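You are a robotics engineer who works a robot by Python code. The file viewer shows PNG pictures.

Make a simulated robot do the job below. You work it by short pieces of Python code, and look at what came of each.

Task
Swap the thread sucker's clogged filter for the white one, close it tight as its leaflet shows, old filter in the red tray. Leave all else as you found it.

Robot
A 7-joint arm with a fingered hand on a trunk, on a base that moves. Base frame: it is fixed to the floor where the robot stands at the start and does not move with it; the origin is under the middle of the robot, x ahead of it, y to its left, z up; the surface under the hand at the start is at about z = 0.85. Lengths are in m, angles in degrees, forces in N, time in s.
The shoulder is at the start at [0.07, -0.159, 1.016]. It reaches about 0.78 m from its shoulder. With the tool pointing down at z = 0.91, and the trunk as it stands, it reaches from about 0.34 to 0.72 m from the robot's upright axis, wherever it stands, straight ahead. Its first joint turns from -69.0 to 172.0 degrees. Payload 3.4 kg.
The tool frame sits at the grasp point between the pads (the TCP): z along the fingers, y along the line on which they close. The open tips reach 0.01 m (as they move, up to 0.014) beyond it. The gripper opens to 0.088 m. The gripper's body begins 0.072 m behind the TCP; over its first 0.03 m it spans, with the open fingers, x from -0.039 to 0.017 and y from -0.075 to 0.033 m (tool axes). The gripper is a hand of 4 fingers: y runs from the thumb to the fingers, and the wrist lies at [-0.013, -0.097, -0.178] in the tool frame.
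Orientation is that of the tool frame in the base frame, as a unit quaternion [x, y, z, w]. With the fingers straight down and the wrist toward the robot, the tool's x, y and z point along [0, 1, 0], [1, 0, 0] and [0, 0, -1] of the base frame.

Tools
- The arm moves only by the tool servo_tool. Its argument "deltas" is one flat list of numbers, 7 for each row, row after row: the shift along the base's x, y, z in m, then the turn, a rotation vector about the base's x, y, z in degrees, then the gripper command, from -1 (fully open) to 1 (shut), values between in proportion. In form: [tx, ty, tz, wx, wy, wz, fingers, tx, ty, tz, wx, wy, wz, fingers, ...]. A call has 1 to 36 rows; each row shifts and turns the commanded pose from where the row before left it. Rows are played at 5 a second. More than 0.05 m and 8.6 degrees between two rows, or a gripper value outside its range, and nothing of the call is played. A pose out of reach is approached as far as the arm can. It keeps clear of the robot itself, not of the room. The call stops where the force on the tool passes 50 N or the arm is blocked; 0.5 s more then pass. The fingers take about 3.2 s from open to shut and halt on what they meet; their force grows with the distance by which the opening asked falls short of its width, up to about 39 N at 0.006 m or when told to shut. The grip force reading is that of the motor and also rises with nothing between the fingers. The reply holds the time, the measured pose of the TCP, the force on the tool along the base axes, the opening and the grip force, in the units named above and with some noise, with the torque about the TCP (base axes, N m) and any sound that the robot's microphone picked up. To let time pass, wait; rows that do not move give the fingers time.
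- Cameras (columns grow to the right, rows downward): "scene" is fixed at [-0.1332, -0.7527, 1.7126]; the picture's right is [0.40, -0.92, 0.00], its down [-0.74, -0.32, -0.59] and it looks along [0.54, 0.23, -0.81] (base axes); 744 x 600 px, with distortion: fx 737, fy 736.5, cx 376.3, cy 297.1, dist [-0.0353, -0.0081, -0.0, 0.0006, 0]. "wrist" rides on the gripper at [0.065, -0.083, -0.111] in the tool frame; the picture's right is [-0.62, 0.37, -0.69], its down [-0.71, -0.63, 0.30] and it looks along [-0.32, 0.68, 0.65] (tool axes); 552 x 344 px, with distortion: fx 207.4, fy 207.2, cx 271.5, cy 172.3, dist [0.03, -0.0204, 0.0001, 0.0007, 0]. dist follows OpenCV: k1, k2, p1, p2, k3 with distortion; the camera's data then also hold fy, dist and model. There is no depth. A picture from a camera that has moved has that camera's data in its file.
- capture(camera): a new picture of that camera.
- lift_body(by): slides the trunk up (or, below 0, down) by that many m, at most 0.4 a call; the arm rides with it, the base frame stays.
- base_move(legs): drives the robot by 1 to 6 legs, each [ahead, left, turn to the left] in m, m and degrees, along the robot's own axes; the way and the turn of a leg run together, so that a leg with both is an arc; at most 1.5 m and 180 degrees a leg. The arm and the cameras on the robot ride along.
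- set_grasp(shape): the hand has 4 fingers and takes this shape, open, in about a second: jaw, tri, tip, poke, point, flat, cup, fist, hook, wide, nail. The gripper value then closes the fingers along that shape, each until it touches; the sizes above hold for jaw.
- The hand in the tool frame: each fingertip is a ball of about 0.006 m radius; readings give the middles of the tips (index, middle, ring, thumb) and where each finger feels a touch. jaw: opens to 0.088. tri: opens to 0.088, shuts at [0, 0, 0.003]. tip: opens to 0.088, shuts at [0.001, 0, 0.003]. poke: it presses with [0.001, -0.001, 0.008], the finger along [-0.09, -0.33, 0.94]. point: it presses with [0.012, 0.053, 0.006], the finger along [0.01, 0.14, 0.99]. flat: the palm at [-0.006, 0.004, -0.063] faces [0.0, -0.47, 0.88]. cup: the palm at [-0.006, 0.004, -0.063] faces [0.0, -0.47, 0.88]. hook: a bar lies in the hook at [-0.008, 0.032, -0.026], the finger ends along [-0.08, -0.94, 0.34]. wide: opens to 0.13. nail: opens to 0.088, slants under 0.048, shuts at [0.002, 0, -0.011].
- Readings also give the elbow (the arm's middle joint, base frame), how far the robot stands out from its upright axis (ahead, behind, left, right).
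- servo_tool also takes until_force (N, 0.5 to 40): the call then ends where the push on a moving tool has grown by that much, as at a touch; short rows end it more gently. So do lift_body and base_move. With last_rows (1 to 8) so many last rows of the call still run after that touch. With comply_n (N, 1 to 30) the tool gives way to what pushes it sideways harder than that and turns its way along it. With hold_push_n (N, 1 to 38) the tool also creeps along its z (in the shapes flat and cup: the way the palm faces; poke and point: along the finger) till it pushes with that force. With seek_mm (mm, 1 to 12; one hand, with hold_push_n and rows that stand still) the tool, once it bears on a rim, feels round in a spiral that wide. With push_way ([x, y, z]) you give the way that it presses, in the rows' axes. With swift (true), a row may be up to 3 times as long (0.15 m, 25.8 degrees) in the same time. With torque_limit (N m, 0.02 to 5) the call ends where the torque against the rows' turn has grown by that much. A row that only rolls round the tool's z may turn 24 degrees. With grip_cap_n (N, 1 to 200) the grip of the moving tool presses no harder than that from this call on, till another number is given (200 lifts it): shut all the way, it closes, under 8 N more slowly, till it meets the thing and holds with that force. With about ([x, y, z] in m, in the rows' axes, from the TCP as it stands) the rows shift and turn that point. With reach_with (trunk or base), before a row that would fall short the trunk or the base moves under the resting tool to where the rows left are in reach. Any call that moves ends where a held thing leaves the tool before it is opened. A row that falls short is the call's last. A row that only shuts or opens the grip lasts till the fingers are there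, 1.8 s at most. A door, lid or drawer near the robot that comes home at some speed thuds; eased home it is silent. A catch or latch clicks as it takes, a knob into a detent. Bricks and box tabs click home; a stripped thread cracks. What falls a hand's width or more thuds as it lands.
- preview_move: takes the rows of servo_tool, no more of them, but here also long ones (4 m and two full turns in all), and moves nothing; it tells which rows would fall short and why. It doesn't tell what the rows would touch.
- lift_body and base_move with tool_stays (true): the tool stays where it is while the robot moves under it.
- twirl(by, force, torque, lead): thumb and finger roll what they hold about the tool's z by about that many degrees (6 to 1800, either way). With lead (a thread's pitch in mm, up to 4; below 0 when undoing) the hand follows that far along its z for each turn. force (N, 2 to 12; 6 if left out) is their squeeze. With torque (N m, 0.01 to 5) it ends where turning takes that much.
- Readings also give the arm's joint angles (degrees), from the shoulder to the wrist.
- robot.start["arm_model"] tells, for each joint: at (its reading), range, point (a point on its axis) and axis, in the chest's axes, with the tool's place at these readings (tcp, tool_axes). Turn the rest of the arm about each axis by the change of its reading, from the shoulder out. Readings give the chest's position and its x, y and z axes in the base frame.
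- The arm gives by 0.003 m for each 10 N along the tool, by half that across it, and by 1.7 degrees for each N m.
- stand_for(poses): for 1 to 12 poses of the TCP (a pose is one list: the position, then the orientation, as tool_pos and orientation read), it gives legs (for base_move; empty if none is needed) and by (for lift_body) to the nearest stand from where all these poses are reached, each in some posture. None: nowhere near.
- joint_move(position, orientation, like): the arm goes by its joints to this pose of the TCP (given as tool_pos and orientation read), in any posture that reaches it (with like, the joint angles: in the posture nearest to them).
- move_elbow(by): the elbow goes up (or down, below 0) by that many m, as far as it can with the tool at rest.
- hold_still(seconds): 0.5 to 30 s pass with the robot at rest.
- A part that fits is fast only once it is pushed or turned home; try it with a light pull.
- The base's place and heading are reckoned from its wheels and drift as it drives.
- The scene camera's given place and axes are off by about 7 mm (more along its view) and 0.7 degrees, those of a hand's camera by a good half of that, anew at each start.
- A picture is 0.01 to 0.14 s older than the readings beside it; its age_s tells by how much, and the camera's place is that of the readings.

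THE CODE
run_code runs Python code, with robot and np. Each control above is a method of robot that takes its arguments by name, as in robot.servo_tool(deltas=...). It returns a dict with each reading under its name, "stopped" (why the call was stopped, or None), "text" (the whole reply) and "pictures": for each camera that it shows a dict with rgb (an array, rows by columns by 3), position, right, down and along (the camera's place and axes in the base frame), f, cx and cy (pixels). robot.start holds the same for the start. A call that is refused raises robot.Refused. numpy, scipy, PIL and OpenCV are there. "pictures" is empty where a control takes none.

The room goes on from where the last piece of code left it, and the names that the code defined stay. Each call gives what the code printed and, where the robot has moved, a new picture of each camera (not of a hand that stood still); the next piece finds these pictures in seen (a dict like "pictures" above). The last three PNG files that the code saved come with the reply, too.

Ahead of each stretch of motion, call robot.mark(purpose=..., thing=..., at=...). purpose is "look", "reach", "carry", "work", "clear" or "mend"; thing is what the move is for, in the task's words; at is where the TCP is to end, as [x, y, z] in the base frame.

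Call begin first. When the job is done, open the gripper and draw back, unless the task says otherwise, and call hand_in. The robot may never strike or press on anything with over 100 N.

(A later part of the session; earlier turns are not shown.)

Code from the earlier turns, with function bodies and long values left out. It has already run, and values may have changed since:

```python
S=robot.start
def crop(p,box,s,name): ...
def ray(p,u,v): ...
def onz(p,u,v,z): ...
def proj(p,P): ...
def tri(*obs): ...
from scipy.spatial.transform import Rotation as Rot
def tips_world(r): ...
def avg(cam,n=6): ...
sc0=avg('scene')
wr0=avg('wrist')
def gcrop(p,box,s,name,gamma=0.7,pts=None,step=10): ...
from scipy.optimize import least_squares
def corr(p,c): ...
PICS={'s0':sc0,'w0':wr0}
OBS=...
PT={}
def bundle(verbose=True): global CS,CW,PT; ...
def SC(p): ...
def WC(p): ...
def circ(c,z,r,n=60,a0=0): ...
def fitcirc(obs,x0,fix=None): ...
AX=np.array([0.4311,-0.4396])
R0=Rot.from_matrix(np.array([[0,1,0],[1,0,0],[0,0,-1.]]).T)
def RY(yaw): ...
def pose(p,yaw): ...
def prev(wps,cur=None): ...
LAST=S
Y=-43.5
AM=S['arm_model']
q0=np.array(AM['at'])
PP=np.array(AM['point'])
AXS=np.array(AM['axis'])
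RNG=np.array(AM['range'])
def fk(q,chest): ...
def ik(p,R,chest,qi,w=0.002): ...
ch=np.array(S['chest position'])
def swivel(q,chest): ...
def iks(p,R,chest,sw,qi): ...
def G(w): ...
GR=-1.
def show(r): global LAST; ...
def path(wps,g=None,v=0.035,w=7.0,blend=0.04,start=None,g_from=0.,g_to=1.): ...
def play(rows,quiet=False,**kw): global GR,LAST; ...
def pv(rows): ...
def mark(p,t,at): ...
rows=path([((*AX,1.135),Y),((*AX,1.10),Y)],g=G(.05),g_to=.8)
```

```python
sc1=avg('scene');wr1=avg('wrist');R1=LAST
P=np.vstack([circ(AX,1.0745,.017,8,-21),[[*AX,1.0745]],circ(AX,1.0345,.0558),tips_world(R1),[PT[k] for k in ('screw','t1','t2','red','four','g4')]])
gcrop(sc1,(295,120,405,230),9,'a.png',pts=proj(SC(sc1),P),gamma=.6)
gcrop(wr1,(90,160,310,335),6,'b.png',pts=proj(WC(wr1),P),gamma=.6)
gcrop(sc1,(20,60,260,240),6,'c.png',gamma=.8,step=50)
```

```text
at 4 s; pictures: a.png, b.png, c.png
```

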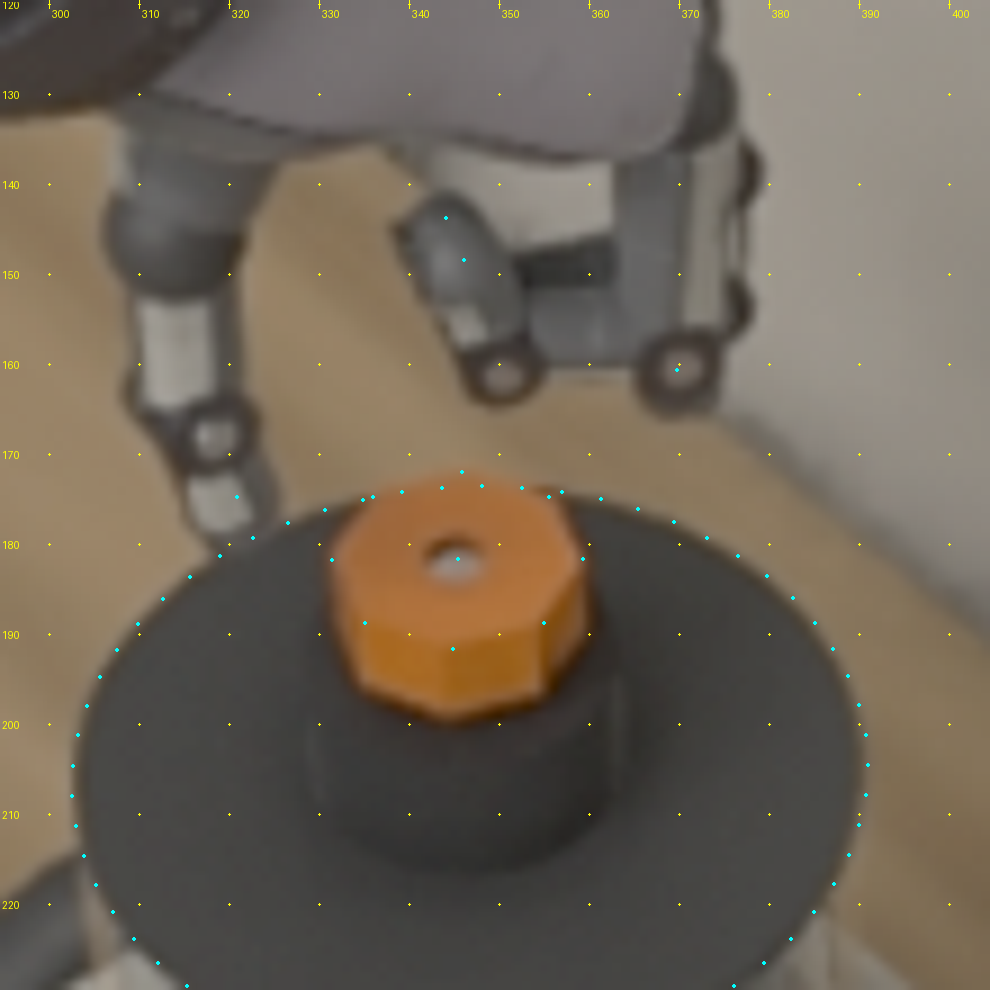

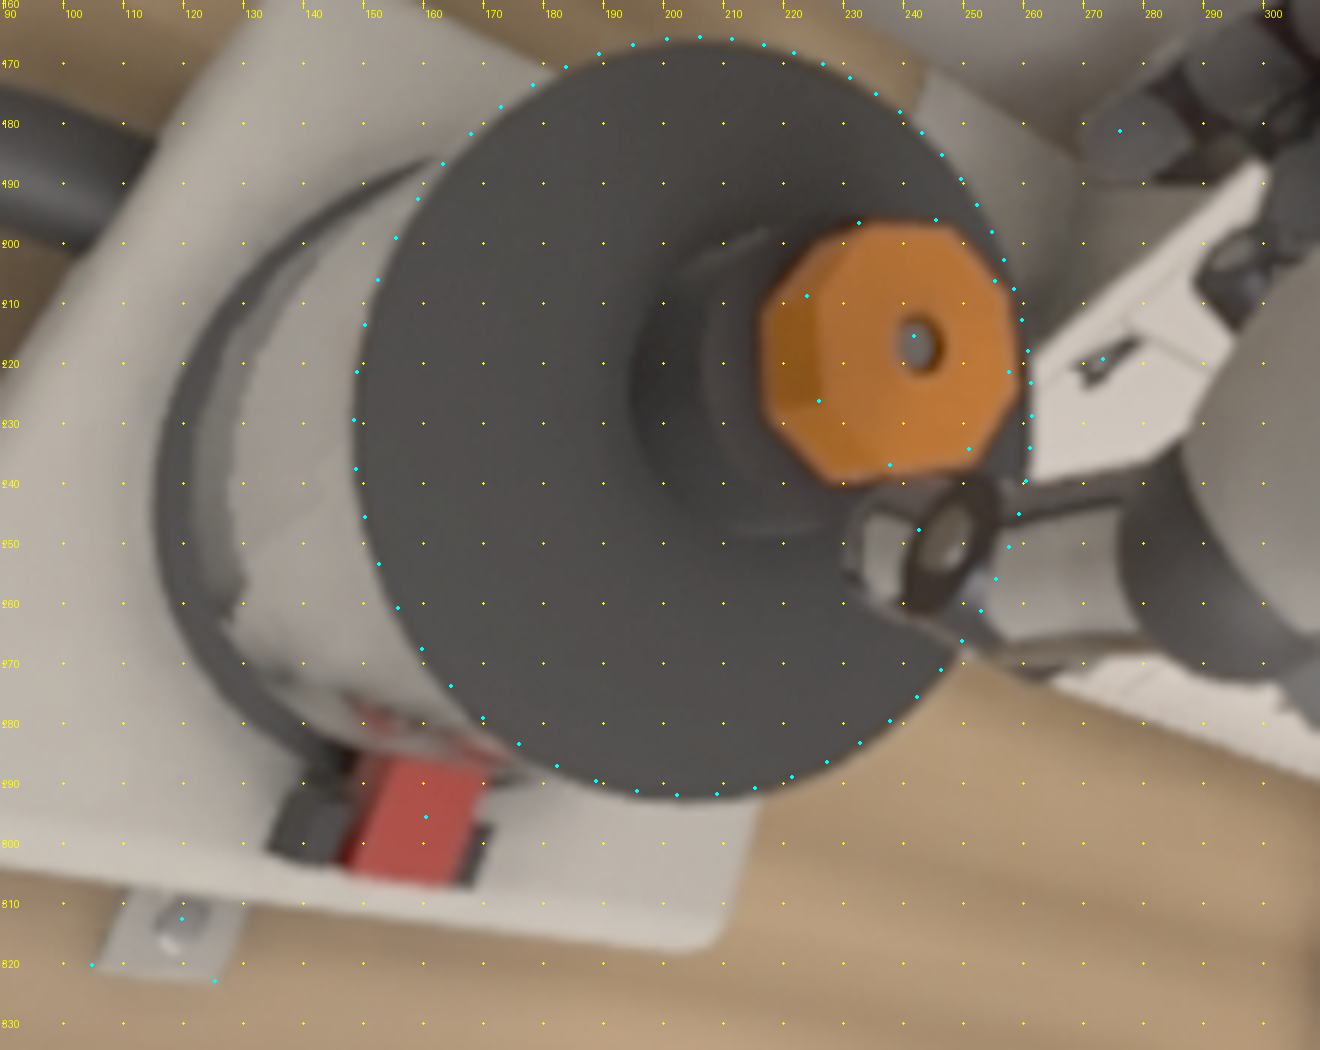

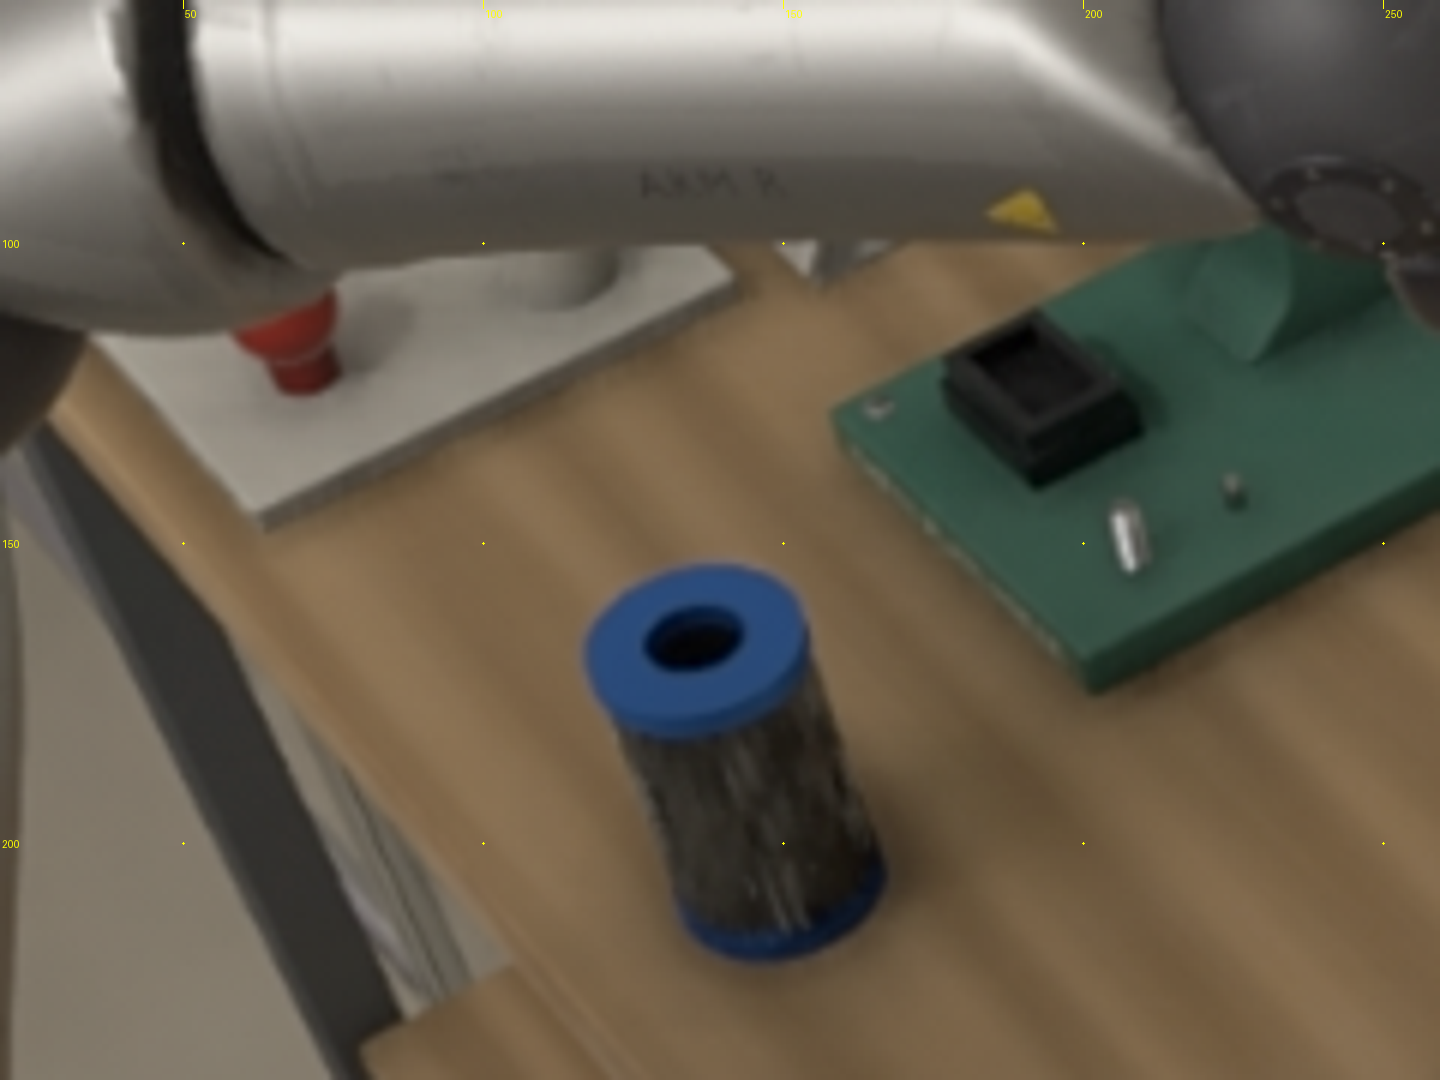

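```python
PICS['w1']=wr1;PICS['s1']=sc1
OBS['nut']['s0']=(345.1,181.5);OBS['nut']['w1']=(242.4,216.7)
OBS['t1']['w1']=(105.3,321);OBS['t2']['w1']=(126,323.3);OBS['screw']['w1']=(119.5,313.5);OBS['red']['w1']=(159.7,295.9);OBS['four']['w1']=(273.4,219.4)
bundle()
s0=SC(sc0);w0=WC(wr0);w1=WC(wr1)
print('lid',fitcirc([(s0,[(302.8,206),(390.2,205),(310,225.5),(320,232.5),(380,226),(310,186.8),(380,184),(370,178)]),(w0,[(228,124.7),(203.6,153),(268.8,172),(245,198.3),(210,132.5),(260,193),(220,189),(250,133)]),(w1,[(148.2,230),(205,166.3),(204,293),(261,230),(170,180),(164,274),(240,179.5),(242,276.5)])],[.43,-.44,1.03,.05]))
AX=PT['nut'][:2].copy();print(AX)
assert np.linalg.norm(AX-[.4311,-.4396])<.002 and abs(PT['nut'][2]-1.0745)<.002
r=play(path([((*AX,PT['nut'][2]-.003),Y)],v=.02))
r=play([[0]*6+[1]],grip_cap_n=8)
```

```text
cost 5.453166153502495 CS [-0.0064  0.0051 -0.0008] [ 0.4379 -1.1133 -0.4632] CW [ 0.0005 -0.0004  0.0008] [-0.2819 -0.4161 -0.0563]
g1 [ 0.3666 -0.2479  0.8831] [0.0022 0.0025 0.0033] [[-0.0, -0.1], [-0.0, 0.0]]
g2 [ 0.349  -0.2859  0.8832] [0.0021 0.0022 0.0033] [[0.2, 0.2], [-0.1, -0.2]]
g3 [ 0.414  -0.27    0.8831] [0.0024 0.0023 0.0033] [[-0.1, -0.1], [0.0, 0.1]]
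g4 [ 0.3961 -0.3079  0.8831] [0.0022 0.002  0.0033] [[-0.0, -0.1], [0.0, 0.1]]
b1 [ 0.3877 -0.3417  0.9279] [0.0016 0.0015 0.002 ] [[-0.1, -0.1], [0.0, 0.1]]
b2 [ 0.3287 -0.4687  0.9279] [0.0012 0.0009 0.002 ] [[-0.0, 0.1], [0.0, -0.1]]
b3 [ 0.3287 -0.4689  0.9007] [0.0013 0.001  0.0023] [[0.1, -0.1], [-0.1, 0.0]]
t1 [ 0.3436 -0.3852  0.8542] [0.0012 0.0014 0.0018] [[0.1, -0.1], [0.0, 0.2], [-0.1, -0.0]]
t2 [ 0.3335 -0.4065  0.8542] [0.0012 0.0013 0.0018] [[-0.0, 0.2], [0.4, 0.0], [-0.2, 0.1]]
screw [ 0.3475 -0.3994  0.8564] [0.0012 0.0013 0.0021] [[-0.2, 0.0], [-0.1, -0.0], [0.2, -0.2]]
leaf [ 0.3841 -0.5423  0.8556] [0.0015 0.001  0.0029] [[0.0, -0.0], [-0.0, 0.0]]
leafnut [ 0.3834 -0.6852  0.9633] [0.0014 0.0013 0.0023] [[0.0, -0.0], [-0.1, 0.0]]
four [ 0.4328 -0.5854  0.9639] [0.0008 0.0009 0.0017] [[0.0, -0.0], [0.0, -0.0], [-0.1, 0.1]]
red [ 0.3728 -0.4123  0.9662] [0.0009 0.0009 0.0012] [[0.0, -0.0], [-0.2, -0.1], [0.1, -0.0]]
nut [ 0.4302 -0.4395  1.0754] [0.0006 0.0006 0.0008] [[0.0, -0.0], [-0.1, 0.0], [0.1, -0.0]]
lid (array([ 0.4305, -0.4389,  1.0346,  0.0557]), np.float64(1.5))
[ 0.4302 -0.4395]
time: 5.3
tool_pos: [0.4311, -0.4375, 1.0737]
orientation: [0.918, 0.395, -0.001, 0.0]
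force: [0.5, -0.8, -0.4]
wrist_torque: [0.0, 0.01, -0.01]
width: 0.0491
finger_force: 0.0
shape: tip
fingertips: [[0.0005, 0.0308, 0.0035], [-0.0062, -0.0027, -0.04], [-0.0211, -0.0056, -0.0464], [-0.0005, -0.0318, 0.0028]]
joint angles: [138.7, -17.3, -79.9, 95.4, 64.4, -60.9, -36.5]
elbow: [0.2557, -0.1037, 1.2198]
joints allow a turn about the tool's z of: [0.0, -120.0]
trunk travel left (down, up): [-0.639, 0.201]
robot x, y, heading: [0.0032, -0.0007, 0.0]
stands out: [0.471, 0.225, 0.226, 0.484]
chest position: [-0.0007, -0.001, 1.0157]
chest axes: [[1.0, 0.0, -0.0005], [0.0, 1.0, 0.0011], [0.0005, -0.0011, 1.0]]
yaw,pitch,roll [-43.44   0.05  -0.11]
time: 7.5
tool_pos: [0.4309, -0.4372, 1.0733]
orientation: [0.918, 0.395, -0.001, 0.0]
force: [-0.5, 1.1, 0.0]
mean force: [-0.01, 0.11, 0.24]
wrist_torque: [0.01, 0.02, 0.0]
width: 0.0292
finger_force: 8.3
shape: tip
fingertips: [[-0.0005, 0.0225, 0.0031], [-0.0071, -0.0032, -0.0463], [-0.0214, -0.0059, -0.0517], [0.0002, -0.0166, 0.0021]]
touch: [[-0.0001, 0.0195, 0.0025], -, -, [-0.0009, -0.0121, 0.0027]]
joint angles: [138.7, -17.3, -79.9, 95.5, 64.4, -60.9, -36.5]
elbow: [0.2547, -0.1034, 1.2192]
joints allow a turn about the tool's z of: [0.0, -120.0]
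trunk travel left (down, up): [-0.639, 0.201]
robot x, y, heading: [0.0032, -0.0007, 0.0]
stands out: [0.468, 0.225, 0.226, 0.484]
chest position: [-0.0008, -0.001, 1.0157]
chest axes: [[1.0, 0.0, -0.0004], [0.0, 1.0, 0.0011], [0.0004, -0.0011, 1.0]]
yaw,pitch,roll [-43.44   0.05  -0.11]
at 7 s; pictures: scene, wrist
```

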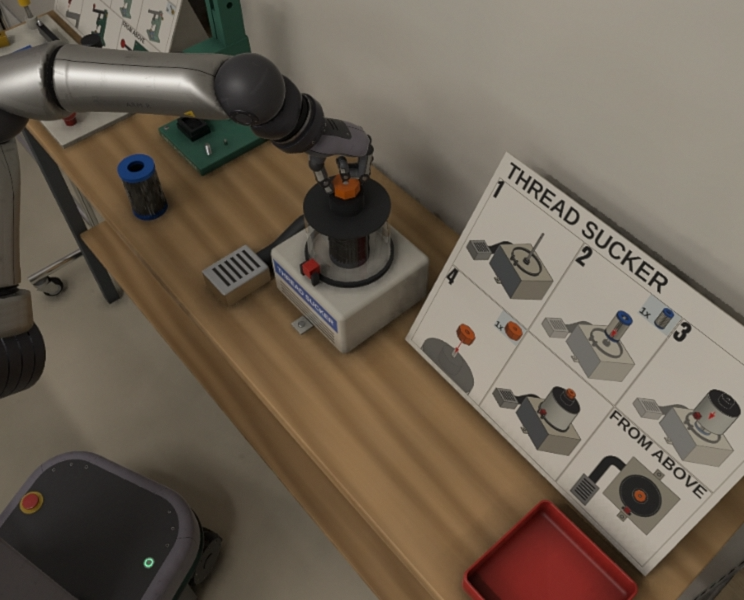

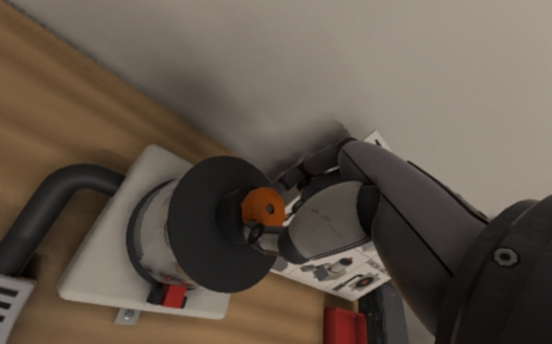

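```python
sc2=avg('scene');wr2=avg('wrist');R2=LAST
P=np.vstack([circ(AX,1.0754,.017,8,-21),[[*AX,1.0754]],circ(AX,1.0345,.0558),tips_world(R2),[PT[k] for k in ('screw','t1','t2','red','four','g4')]])
gcrop(sc2,(295,120,405,230),9,'a.png',pts=proj(SC(sc2),P),gamma=.6)
gcrop(wr2,(100,145,320,335),6,'b.png',pts=proj(WC(wr2),P),gamma=.6)
print(robot.capture(camera='wrist')['text'])
for p,r in ((wr0,S),(wr1,R1),(wr2,R2)):
    print(Rot.from_quat(r['orientation']).inv().apply(p['position']-r['tool_pos']))
```

```text
taken
[ 0.0655 -0.0831 -0.1115]
[ 0.0651 -0.0845 -0.111 ]
[ 0.0648 -0.0843 -0.1094]
at 7 s; pictures: a.png, b.png
```

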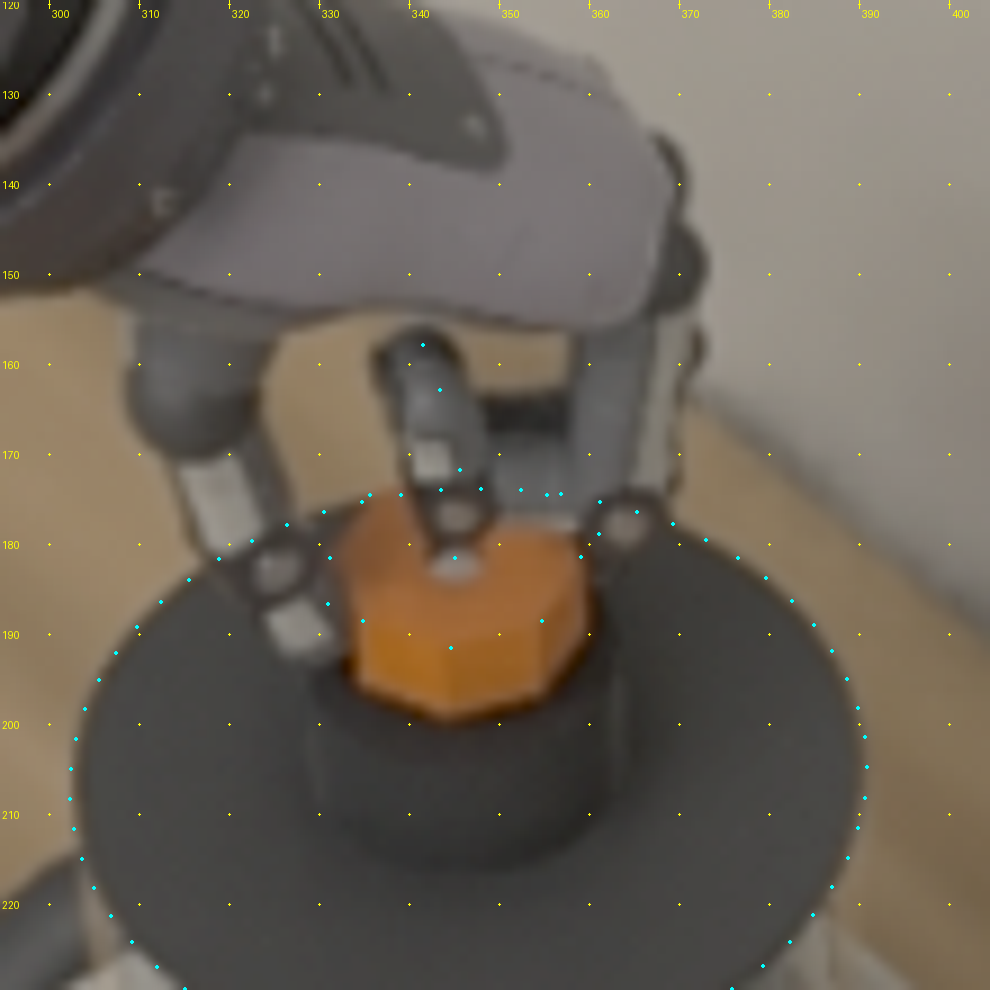

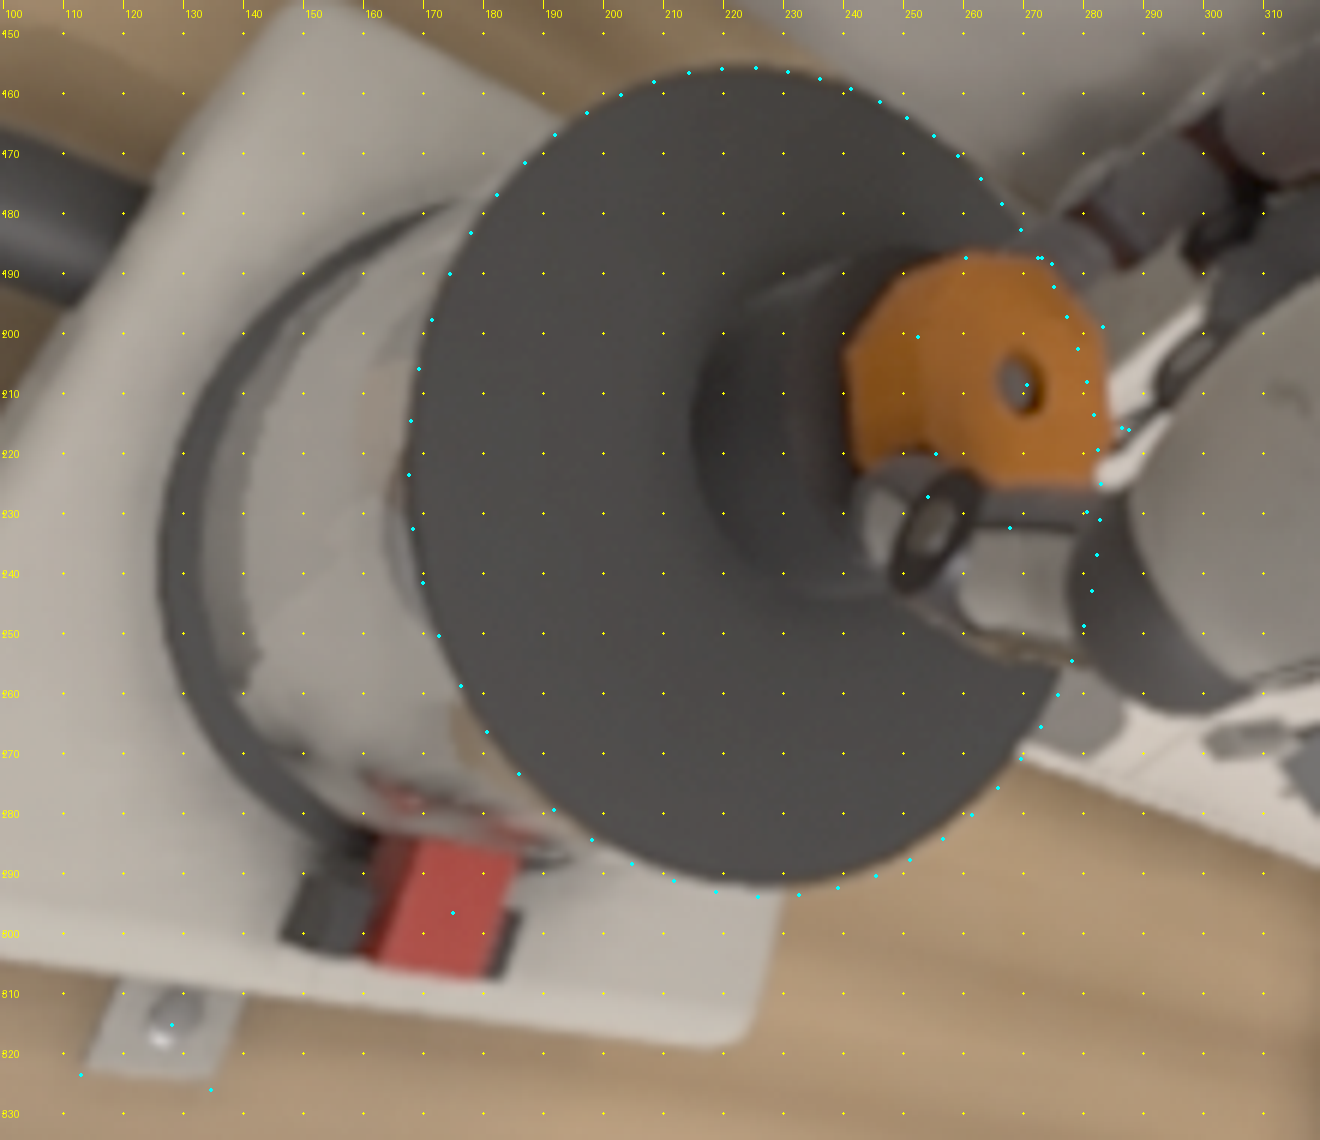

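```python
mark('work','orange nut of the thread sucker',(*AX,1.085))
r=show(robot.twirl(by=-360,force=10,lead=-2.0))
```

```text
time: 66.3
tool_pos: [0.4317, -0.4399, 1.0763]
orientation: [0.604, 0.797, -0.008, 0.002]
force: [0.2, -0.1, -0.3]
mean force: [0.19, -0.04, -0.15]
wrist_torque: [0.01, 0.01, 0.02]
width: 0.0396
finger_force: 0.2
shape: tip
fingertips: [[-0.0006, 0.0257, 0.0041], [-0.0072, -0.0031, -0.0399], [-0.0205, -0.0058, -0.0471], [-0.0002, -0.0274, 0.0042]]
joint angles: [169.5, 17.9, -43.2, 78.2, 28.7, -65.7, -70.8]
elbow: [0.1408, -0.2681, 1.2706]
trunk travel left (down, up): [-0.639, 0.201]
robot x, y, heading: [0.0032, -0.0007, 0.0]
stands out: [0.475, 0.225, 0.226, 0.529]
chest position: [0.0006, -0.0015, 1.0163]
chest axes: [[1.0, 0.0, -0.0002], [0.0, 1.0, 0.0016], [0.0002, -0.0016, 1.0]]
fingers rolled: -360.0
strokes: 7
yaw,pitch,roll [15.68  0.59 -0.74]
at 66 s; pictures: scene, wrist
```

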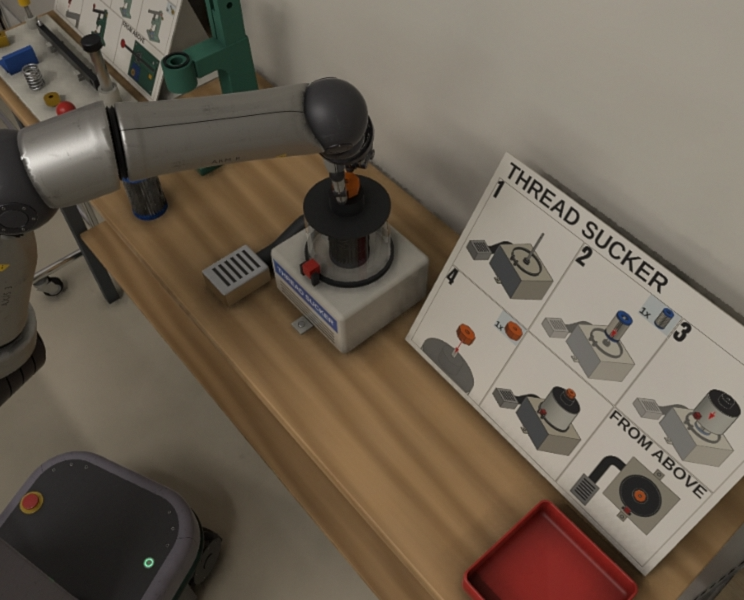

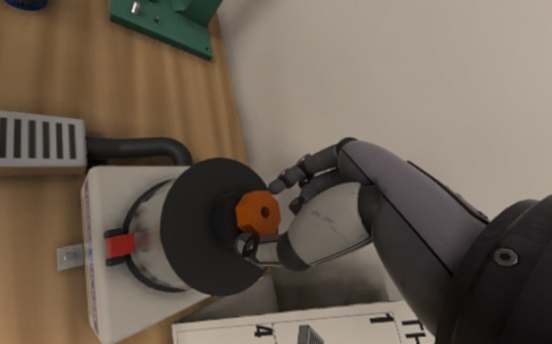

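```python
sc3=avg('scene');wr3=avg('wrist');R3=LAST
P=np.vstack([circ(AX,1.0754,.017,8,-21),[[*AX,1.0754]],circ(AX,1.0345,.0558),tips_world(R3),[PT[k] for k in ('screw','t1','t2','red','four','g4','g3')]])
gcrop(sc3,(295,120,405,230),9,'a.png',pts=proj(SC(sc3),P),gamma=.6)
gcrop(wr3,(50,110,320,344),5,'b.png',pts=proj(WC(wr3),P),gamma=.6)
print(proj(SC(sc3),[[*AX,1.0754],[*AX,1.0854]]),proj(WC(wr3),[[*AX,1.0754],[*AX,1.0854]]))
def orange(p): 
    a=p['rgb'].astype(float); return a[...,0]-a[...,2]
for p in (sc1,sc3): print(orange(p)[190:204,349:354].mean(1).round())
```

```text
[[345.1103 181.4574]
 [344.7423 175.483 ]] [[262.1873 211.7578]
 [271.7713 209.4675]]
[109. 107. 105. 104. 103. 100.  89.  68.  39.  17.   7.   4.   3.   4.]
[65. 62. 61. 60. 58. 52. 42. 27. 14.  7.  4.  3.  4.  3.]
at 66 s; pictures: a.png, b.png
```

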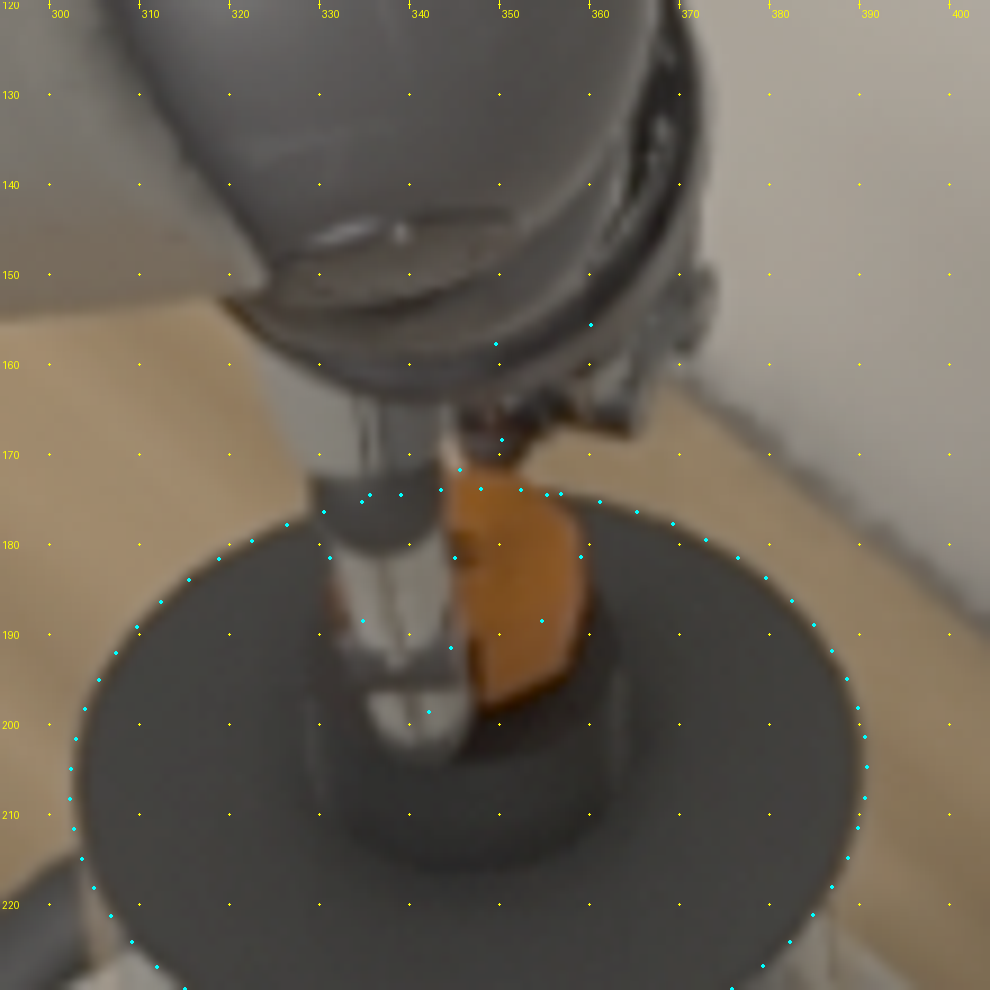

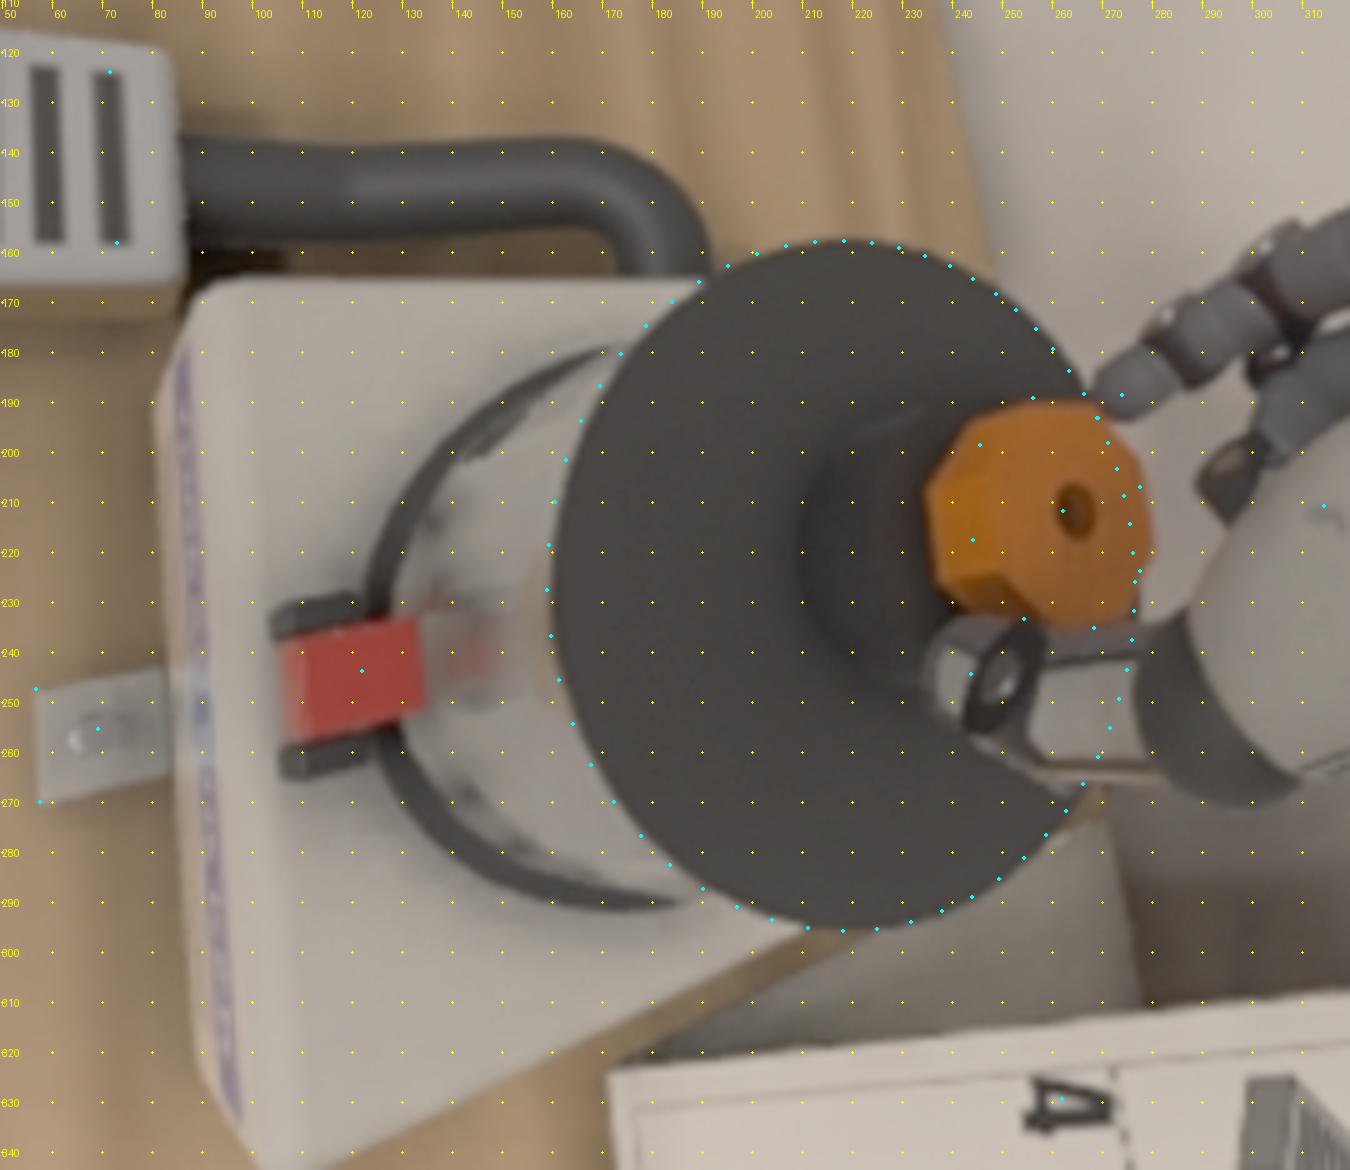

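```python
r=show(robot.twirl(by=-1080,force=8,lead=-1.5))
```

```text
time: 131.8
tool_pos: [0.4309, -0.4412, 1.0789]
orientation: [0.297, 0.955, -0.009, 0.005]
force: [0.7, 0.2, -0.3]
mean force: [-0.06, 0.35, -0.35]
wrist_torque: [0.01, -0.04, 0.0]
width: 0.0359
finger_force: 0.1
shape: tip
fingertips: [[-0.0006, 0.0244, 0.0027], [-0.007, -0.0039, -0.0418], [-0.0205, -0.0058, -0.0471], [0.0007, -0.0236, 0.0033]]
joint angles: [160.4, 33.9, -27.9, 52.7, 18.2, -94.7, -93.8]
elbow: [0.1673, -0.325, 1.2204]
trunk travel left (down, up): [-0.639, 0.201]
robot x, y, heading: [0.0032, -0.0007, 0.0]
stands out: [0.478, 0.225, 0.226, 0.584]
chest position: [0.0007, -0.0017, 1.0163]
chest axes: [[1.0, 0.0, -0.0003], [0.0, 1.0, 0.0018], [0.0003, -0.0018, 1.0]]
fingers rolled: -460.0
strokes: 8
yaw,pitch,roll [55.44  0.81 -0.85]
at 132 s; pictures: scene, wrist
```

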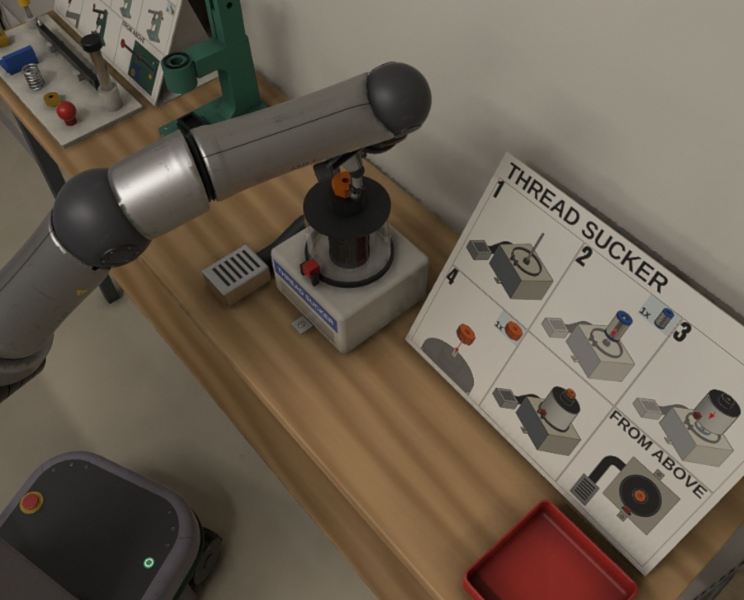

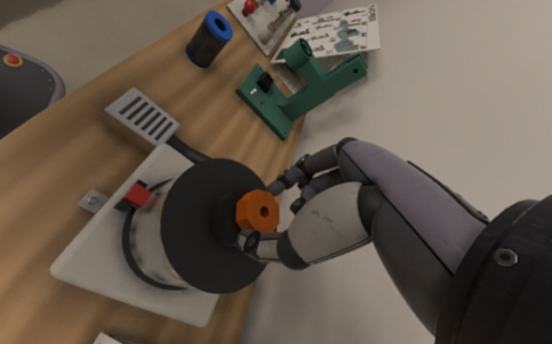

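```python
print(r['stopped'],[k for k in r])
sc4=avg('scene');wr4=avg('wrist');R4=LAST
P=np.vstack([circ(AX,1.0754,.017,8,-21),[[*AX,1.0754]],circ(AX,1.0345,.0558),tips_world(R4),[PT[k] for k in ('screw','t1','t2','red','four','g4','g3')]])
gcrop(sc4,(295,120,405,230),9,'a.png',pts=proj(SC(sc4),P),gamma=.6)
gcrop(wr4,(50,80,320,334),5,'b.png',pts=proj(WC(wr4),P),gamma=.6)
gcrop(wr4,(160,0,280,90),9,'c.png',gamma=.6)
print(proj(SC(sc4),[[*AX,1.0754],[*AX,1.0854]]),proj(WC(wr4),[[*AX,1.0754],[*AX,1.0854]]))
```

```text
None ['stopped', 'text', 'time', 'tool_pos', 'orientation', 'force', 'mean force', 'wrist_torque', 'width', 'finger_force', 'shape', 'fingertips', 'joint angles', 'elbow', 'trunk travel left (down, up)', 'robot x, y, heading', 'stands out', 'chest position', 'chest axes', 'fingers rolled', 'strokes', 'pictures']
[[345.1103 181.4574]
 [344.7423 175.483 ]] [[262.1855 212.0579]
 [271.5923 209.8816]]
at 132 s; pictures: a.png, b.png, c.png
```

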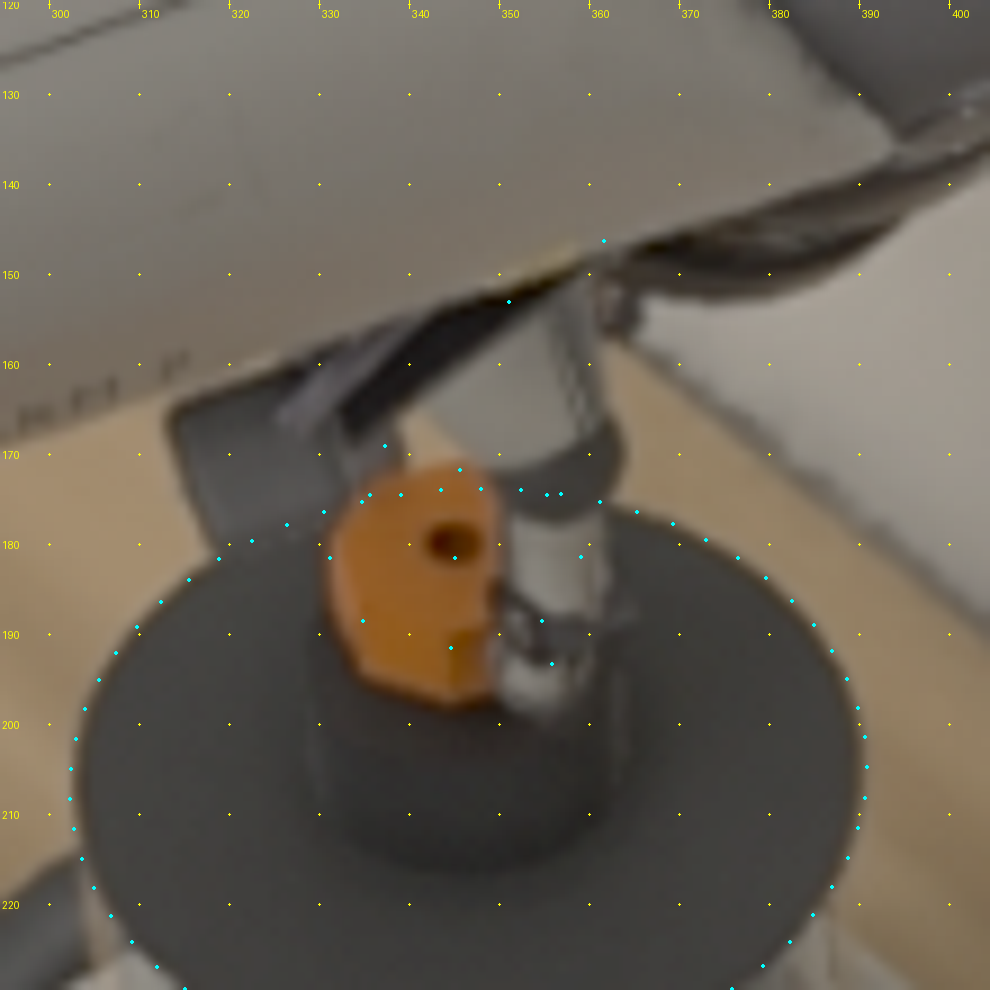

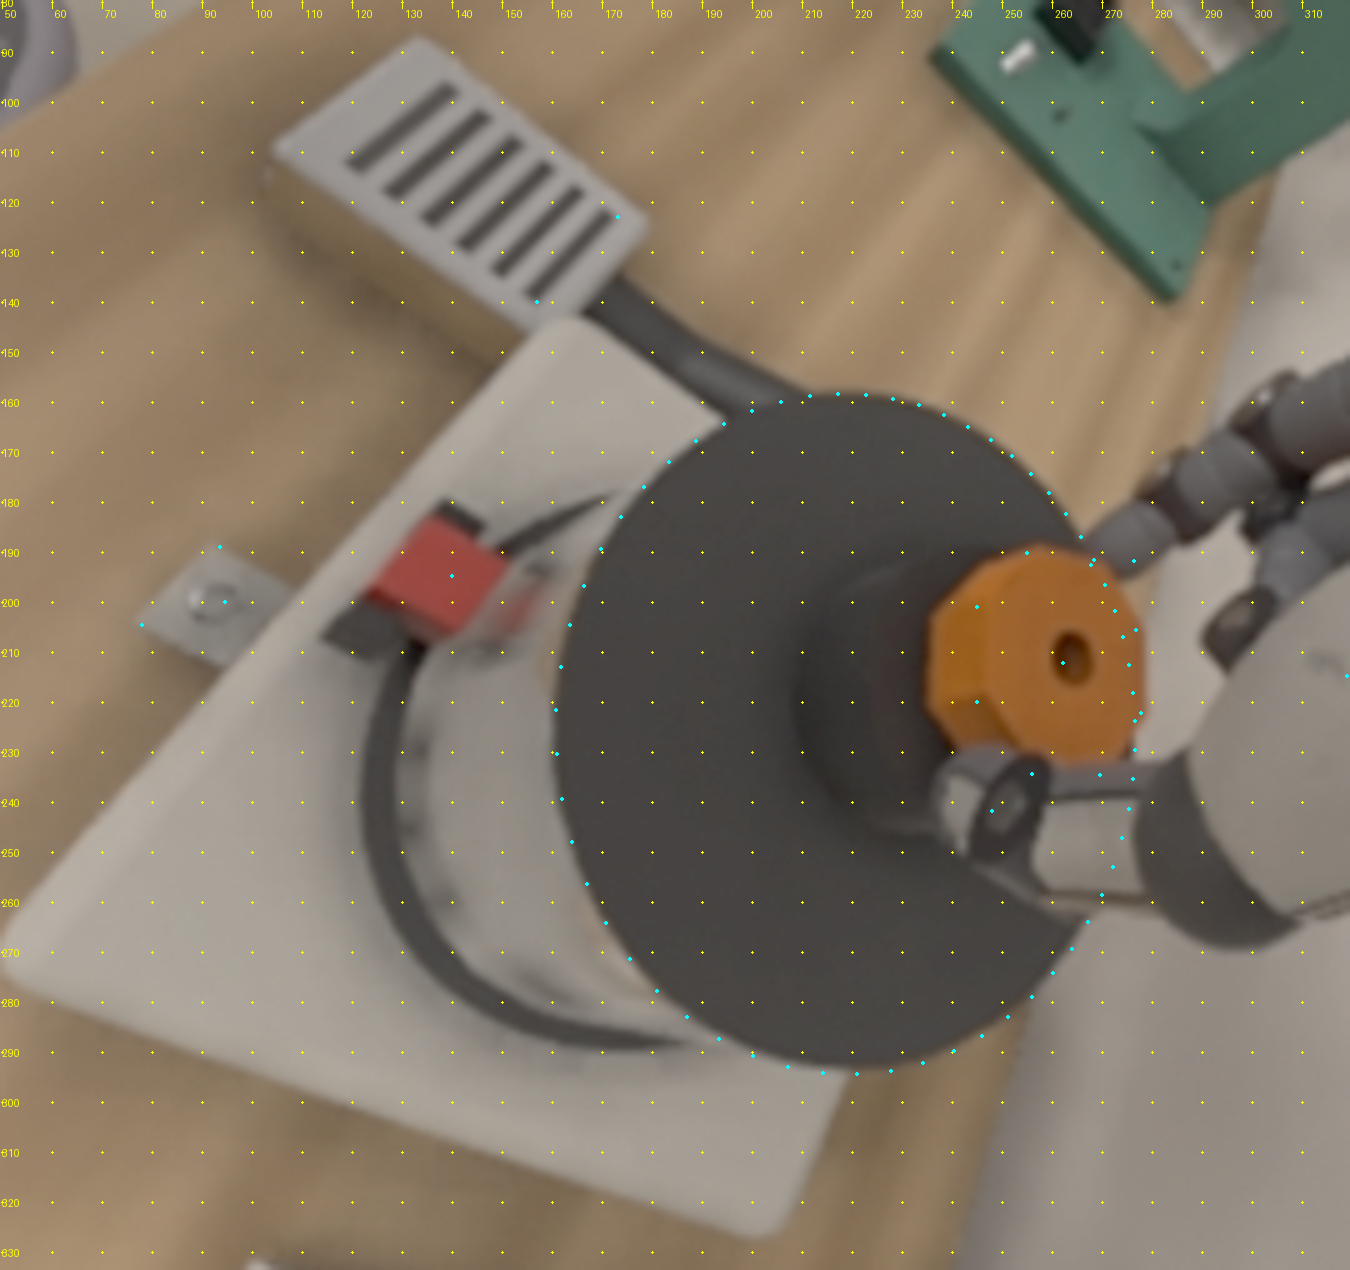

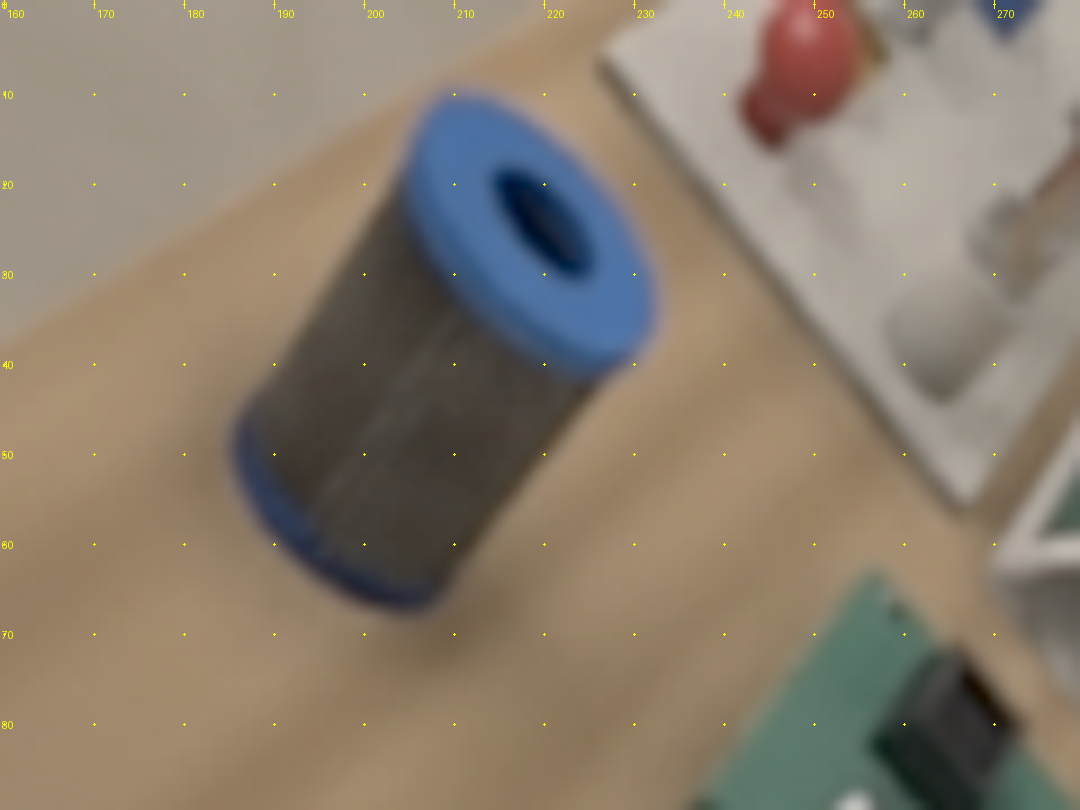

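```python
PICS.update(w2=wr2,w3=wr3,w4=wr4)
OBS['nut']['w2']=(269.7,208.3)
OBS['t1'].update(w2=(113.3,322.8),w3=(56.5,247.2),w4=(92.5,188.2));OBS['t2'].update(w2=(134.7,324.8),w3=(57,270.2),w4=(76.5,203.8))
OBS['red'].update(w2=(174.3,295.5),w3=(121.8,244.5),w4=(138.2,194.2))
OBS['g3'].update(w3=(71.1,124),w4=(171.8,122.2));OBS['g4'].update(w3=(72.6,158.3),w4=(155.8,139))
OBS['g1']['w4']=(140,97);OBS['g2']['w4']=(120,112.8)
OBS['four']['w3']=(262.5,330)
OBS['ftop']={'s1':(135.0,165.7),'w4':(219.8,24.3)}
OBS['green']={'s1':(201.5,169.5),'w4':(285.5,139),'w3':(112,18.5)}
del OBS['green']
bundle()
for i in range(4): print(robot.capture(camera='wrist')['pictures']['wrist']['position'])
def turnrows(a,g,dz=0,step=15):
    n=1
    while True:
        k=np.arange(n);sp=np.minimum(1,np.minimum(k+1,n-k)/2.)
        if sp.sum()*step>=abs(a):break
        n+=1
    sp=sp/sp.sum()
    return [[0,0,dz*f,0,0,a*f,g] for f in sp]
for a in (100,135,150,180):
    print(a);pv(turnrows(-a,0)+turnrows(a,0))
```

```text
cost 21.21162619066547 CS [-0.0056  0.0039  0.0006] [ 0.3846 -1.1344 -0.7465] CW [0.0002 0.     0.0006] [-0.2388 -0.2999 -0.3451]
g1 [ 0.3644 -0.2504  0.8851] [0.0007 0.0009 0.0014] [[0.0, -0.0], [-0.2, 0.4], [0.3, -0.1]]
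g2 [ 0.3472 -0.2879  0.8853] [0.0006 0.0008 0.0015] [[0.0, 0.0], [-0.4, -0.0], [0.1, 0.4]]
g3 [ 0.4121 -0.272   0.885 ] [0.0006 0.0008 0.0015] [[0.0, -0.2], [0.2, 0.2], [-0.5, -0.0], [0.4, 0.2]]
g4 [ 0.3947 -0.3096  0.885 ] [0.0006 0.0006 0.0015] [[0.0, -0.4], [0.2, 0.0], [-0.5, -0.1], [0.2, 0.5]]
b1 [ 0.3866 -0.3429  0.9288] [0.001  0.0008 0.0017] [[-0.1, -0.1], [0.0, 0.1]]
b2 [ 0.3284 -0.4696  0.9289] [0.0008 0.0006 0.0017] [[-0.0, 0.1], [0.0, -0.1]]
b3 [ 0.3283 -0.47    0.9018] [0.0009 0.0006 0.002 ] [[0.1, -0.1], [-0.1, 0.0]]
t1 [ 0.3432 -0.3864  0.8549] [0.0005 0.0005 0.0012] [[0.1, -0.2], [-0.0, 0.0], [0.1, -0.7], [-0.1, 0.3], [-0.4, -0.0], [0.0, 0.3]]
t2 [ 0.3331 -0.4077  0.8549] [0.0005 0.0004 0.0012] [[-0.0, 0.2], [0.3, -0.1], [-0.1, -0.5], [0.1, 0.8], [-0.2, -0.3], [0.1, 0.4]]
screw [ 0.3467 -0.4005  0.8577] [0.0006 0.0006 0.0016] [[-0.4, 0.0], [-0.3, -0.1], [0.4, -0.3]]
leaf [ 0.3838 -0.5432  0.8574] [0.0013 0.0008 0.0025] [[0.0, -0.0], [-0.0, 0.0]]
leafnut [ 0.3836 -0.6853  0.9652] [0.0012 0.0012 0.0018] [[0.0, -0.0], [-0.1, 0.0]]
four [ 0.4325 -0.5858  0.9658] [0.0007 0.0008 0.0013] [[0.2, -0.1], [0.2, 0.0], [0.4, 0.0], [-0.6, -0.2]]
red [ 0.3723 -0.413   0.9659] [0.0004 0.0003 0.0009] [[0.1, 0.4], [-0.4, -0.0], [0.1, -0.5], [0.7, 0.7], [-0.6, -0.6], [0.6, 0.4]]
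nut [ 0.4301 -0.4395  1.0752] [0.0004 0.0005 0.0007] [[0.1, 0.0], [-0.4, -0.0], [-0.4, -0.3], [0.5, 0.2]]
ftop [ 0.4486 -0.0708  0.943 ] [0.0017 0.0029 0.0024] [[-0.0, 0.3], [0.4, -0.1]]
[ 0.3282 -0.4683  1.1901]
[ 0.3282 -0.4683  1.1901]
[ 0.3282 -0.4683  1.1901]
[ 0.3282 -0.4683  1.1901]
100
every row is in reach
fingertips at the last pose, as now bent (base frame): [[0.444, -0.42, 1.075], [0.435, -0.445, 1.119], [0.445, -0.456, 1.126], [0.417, -0.459, 1.075]]
135
every row is in reach
fingertips at the last pose, as now bent (base frame): [[0.444, -0.42, 1.075], [0.435, -0.445, 1.119], [0.445, -0.456, 1.126], [0.417, -0.459, 1.075]]
150
every row is in reach
fingertips at the last pose, as now bent (base frame): [[0.444, -0.42, 1.075], [0.435, -0.445, 1.119], [0.445, -0.456, 1.126], [0.417, -0.459, 1.075]]
180
every row is in reach
fingertips at the last pose, as now bent (base frame): [[0.444, -0.42, 1.075], [0.435, -0.445, 1.119], [0.445, -0.456, 1.126], [0.417, -0.459, 1.075]]
at 132 s; pictures: scene, wrist
```

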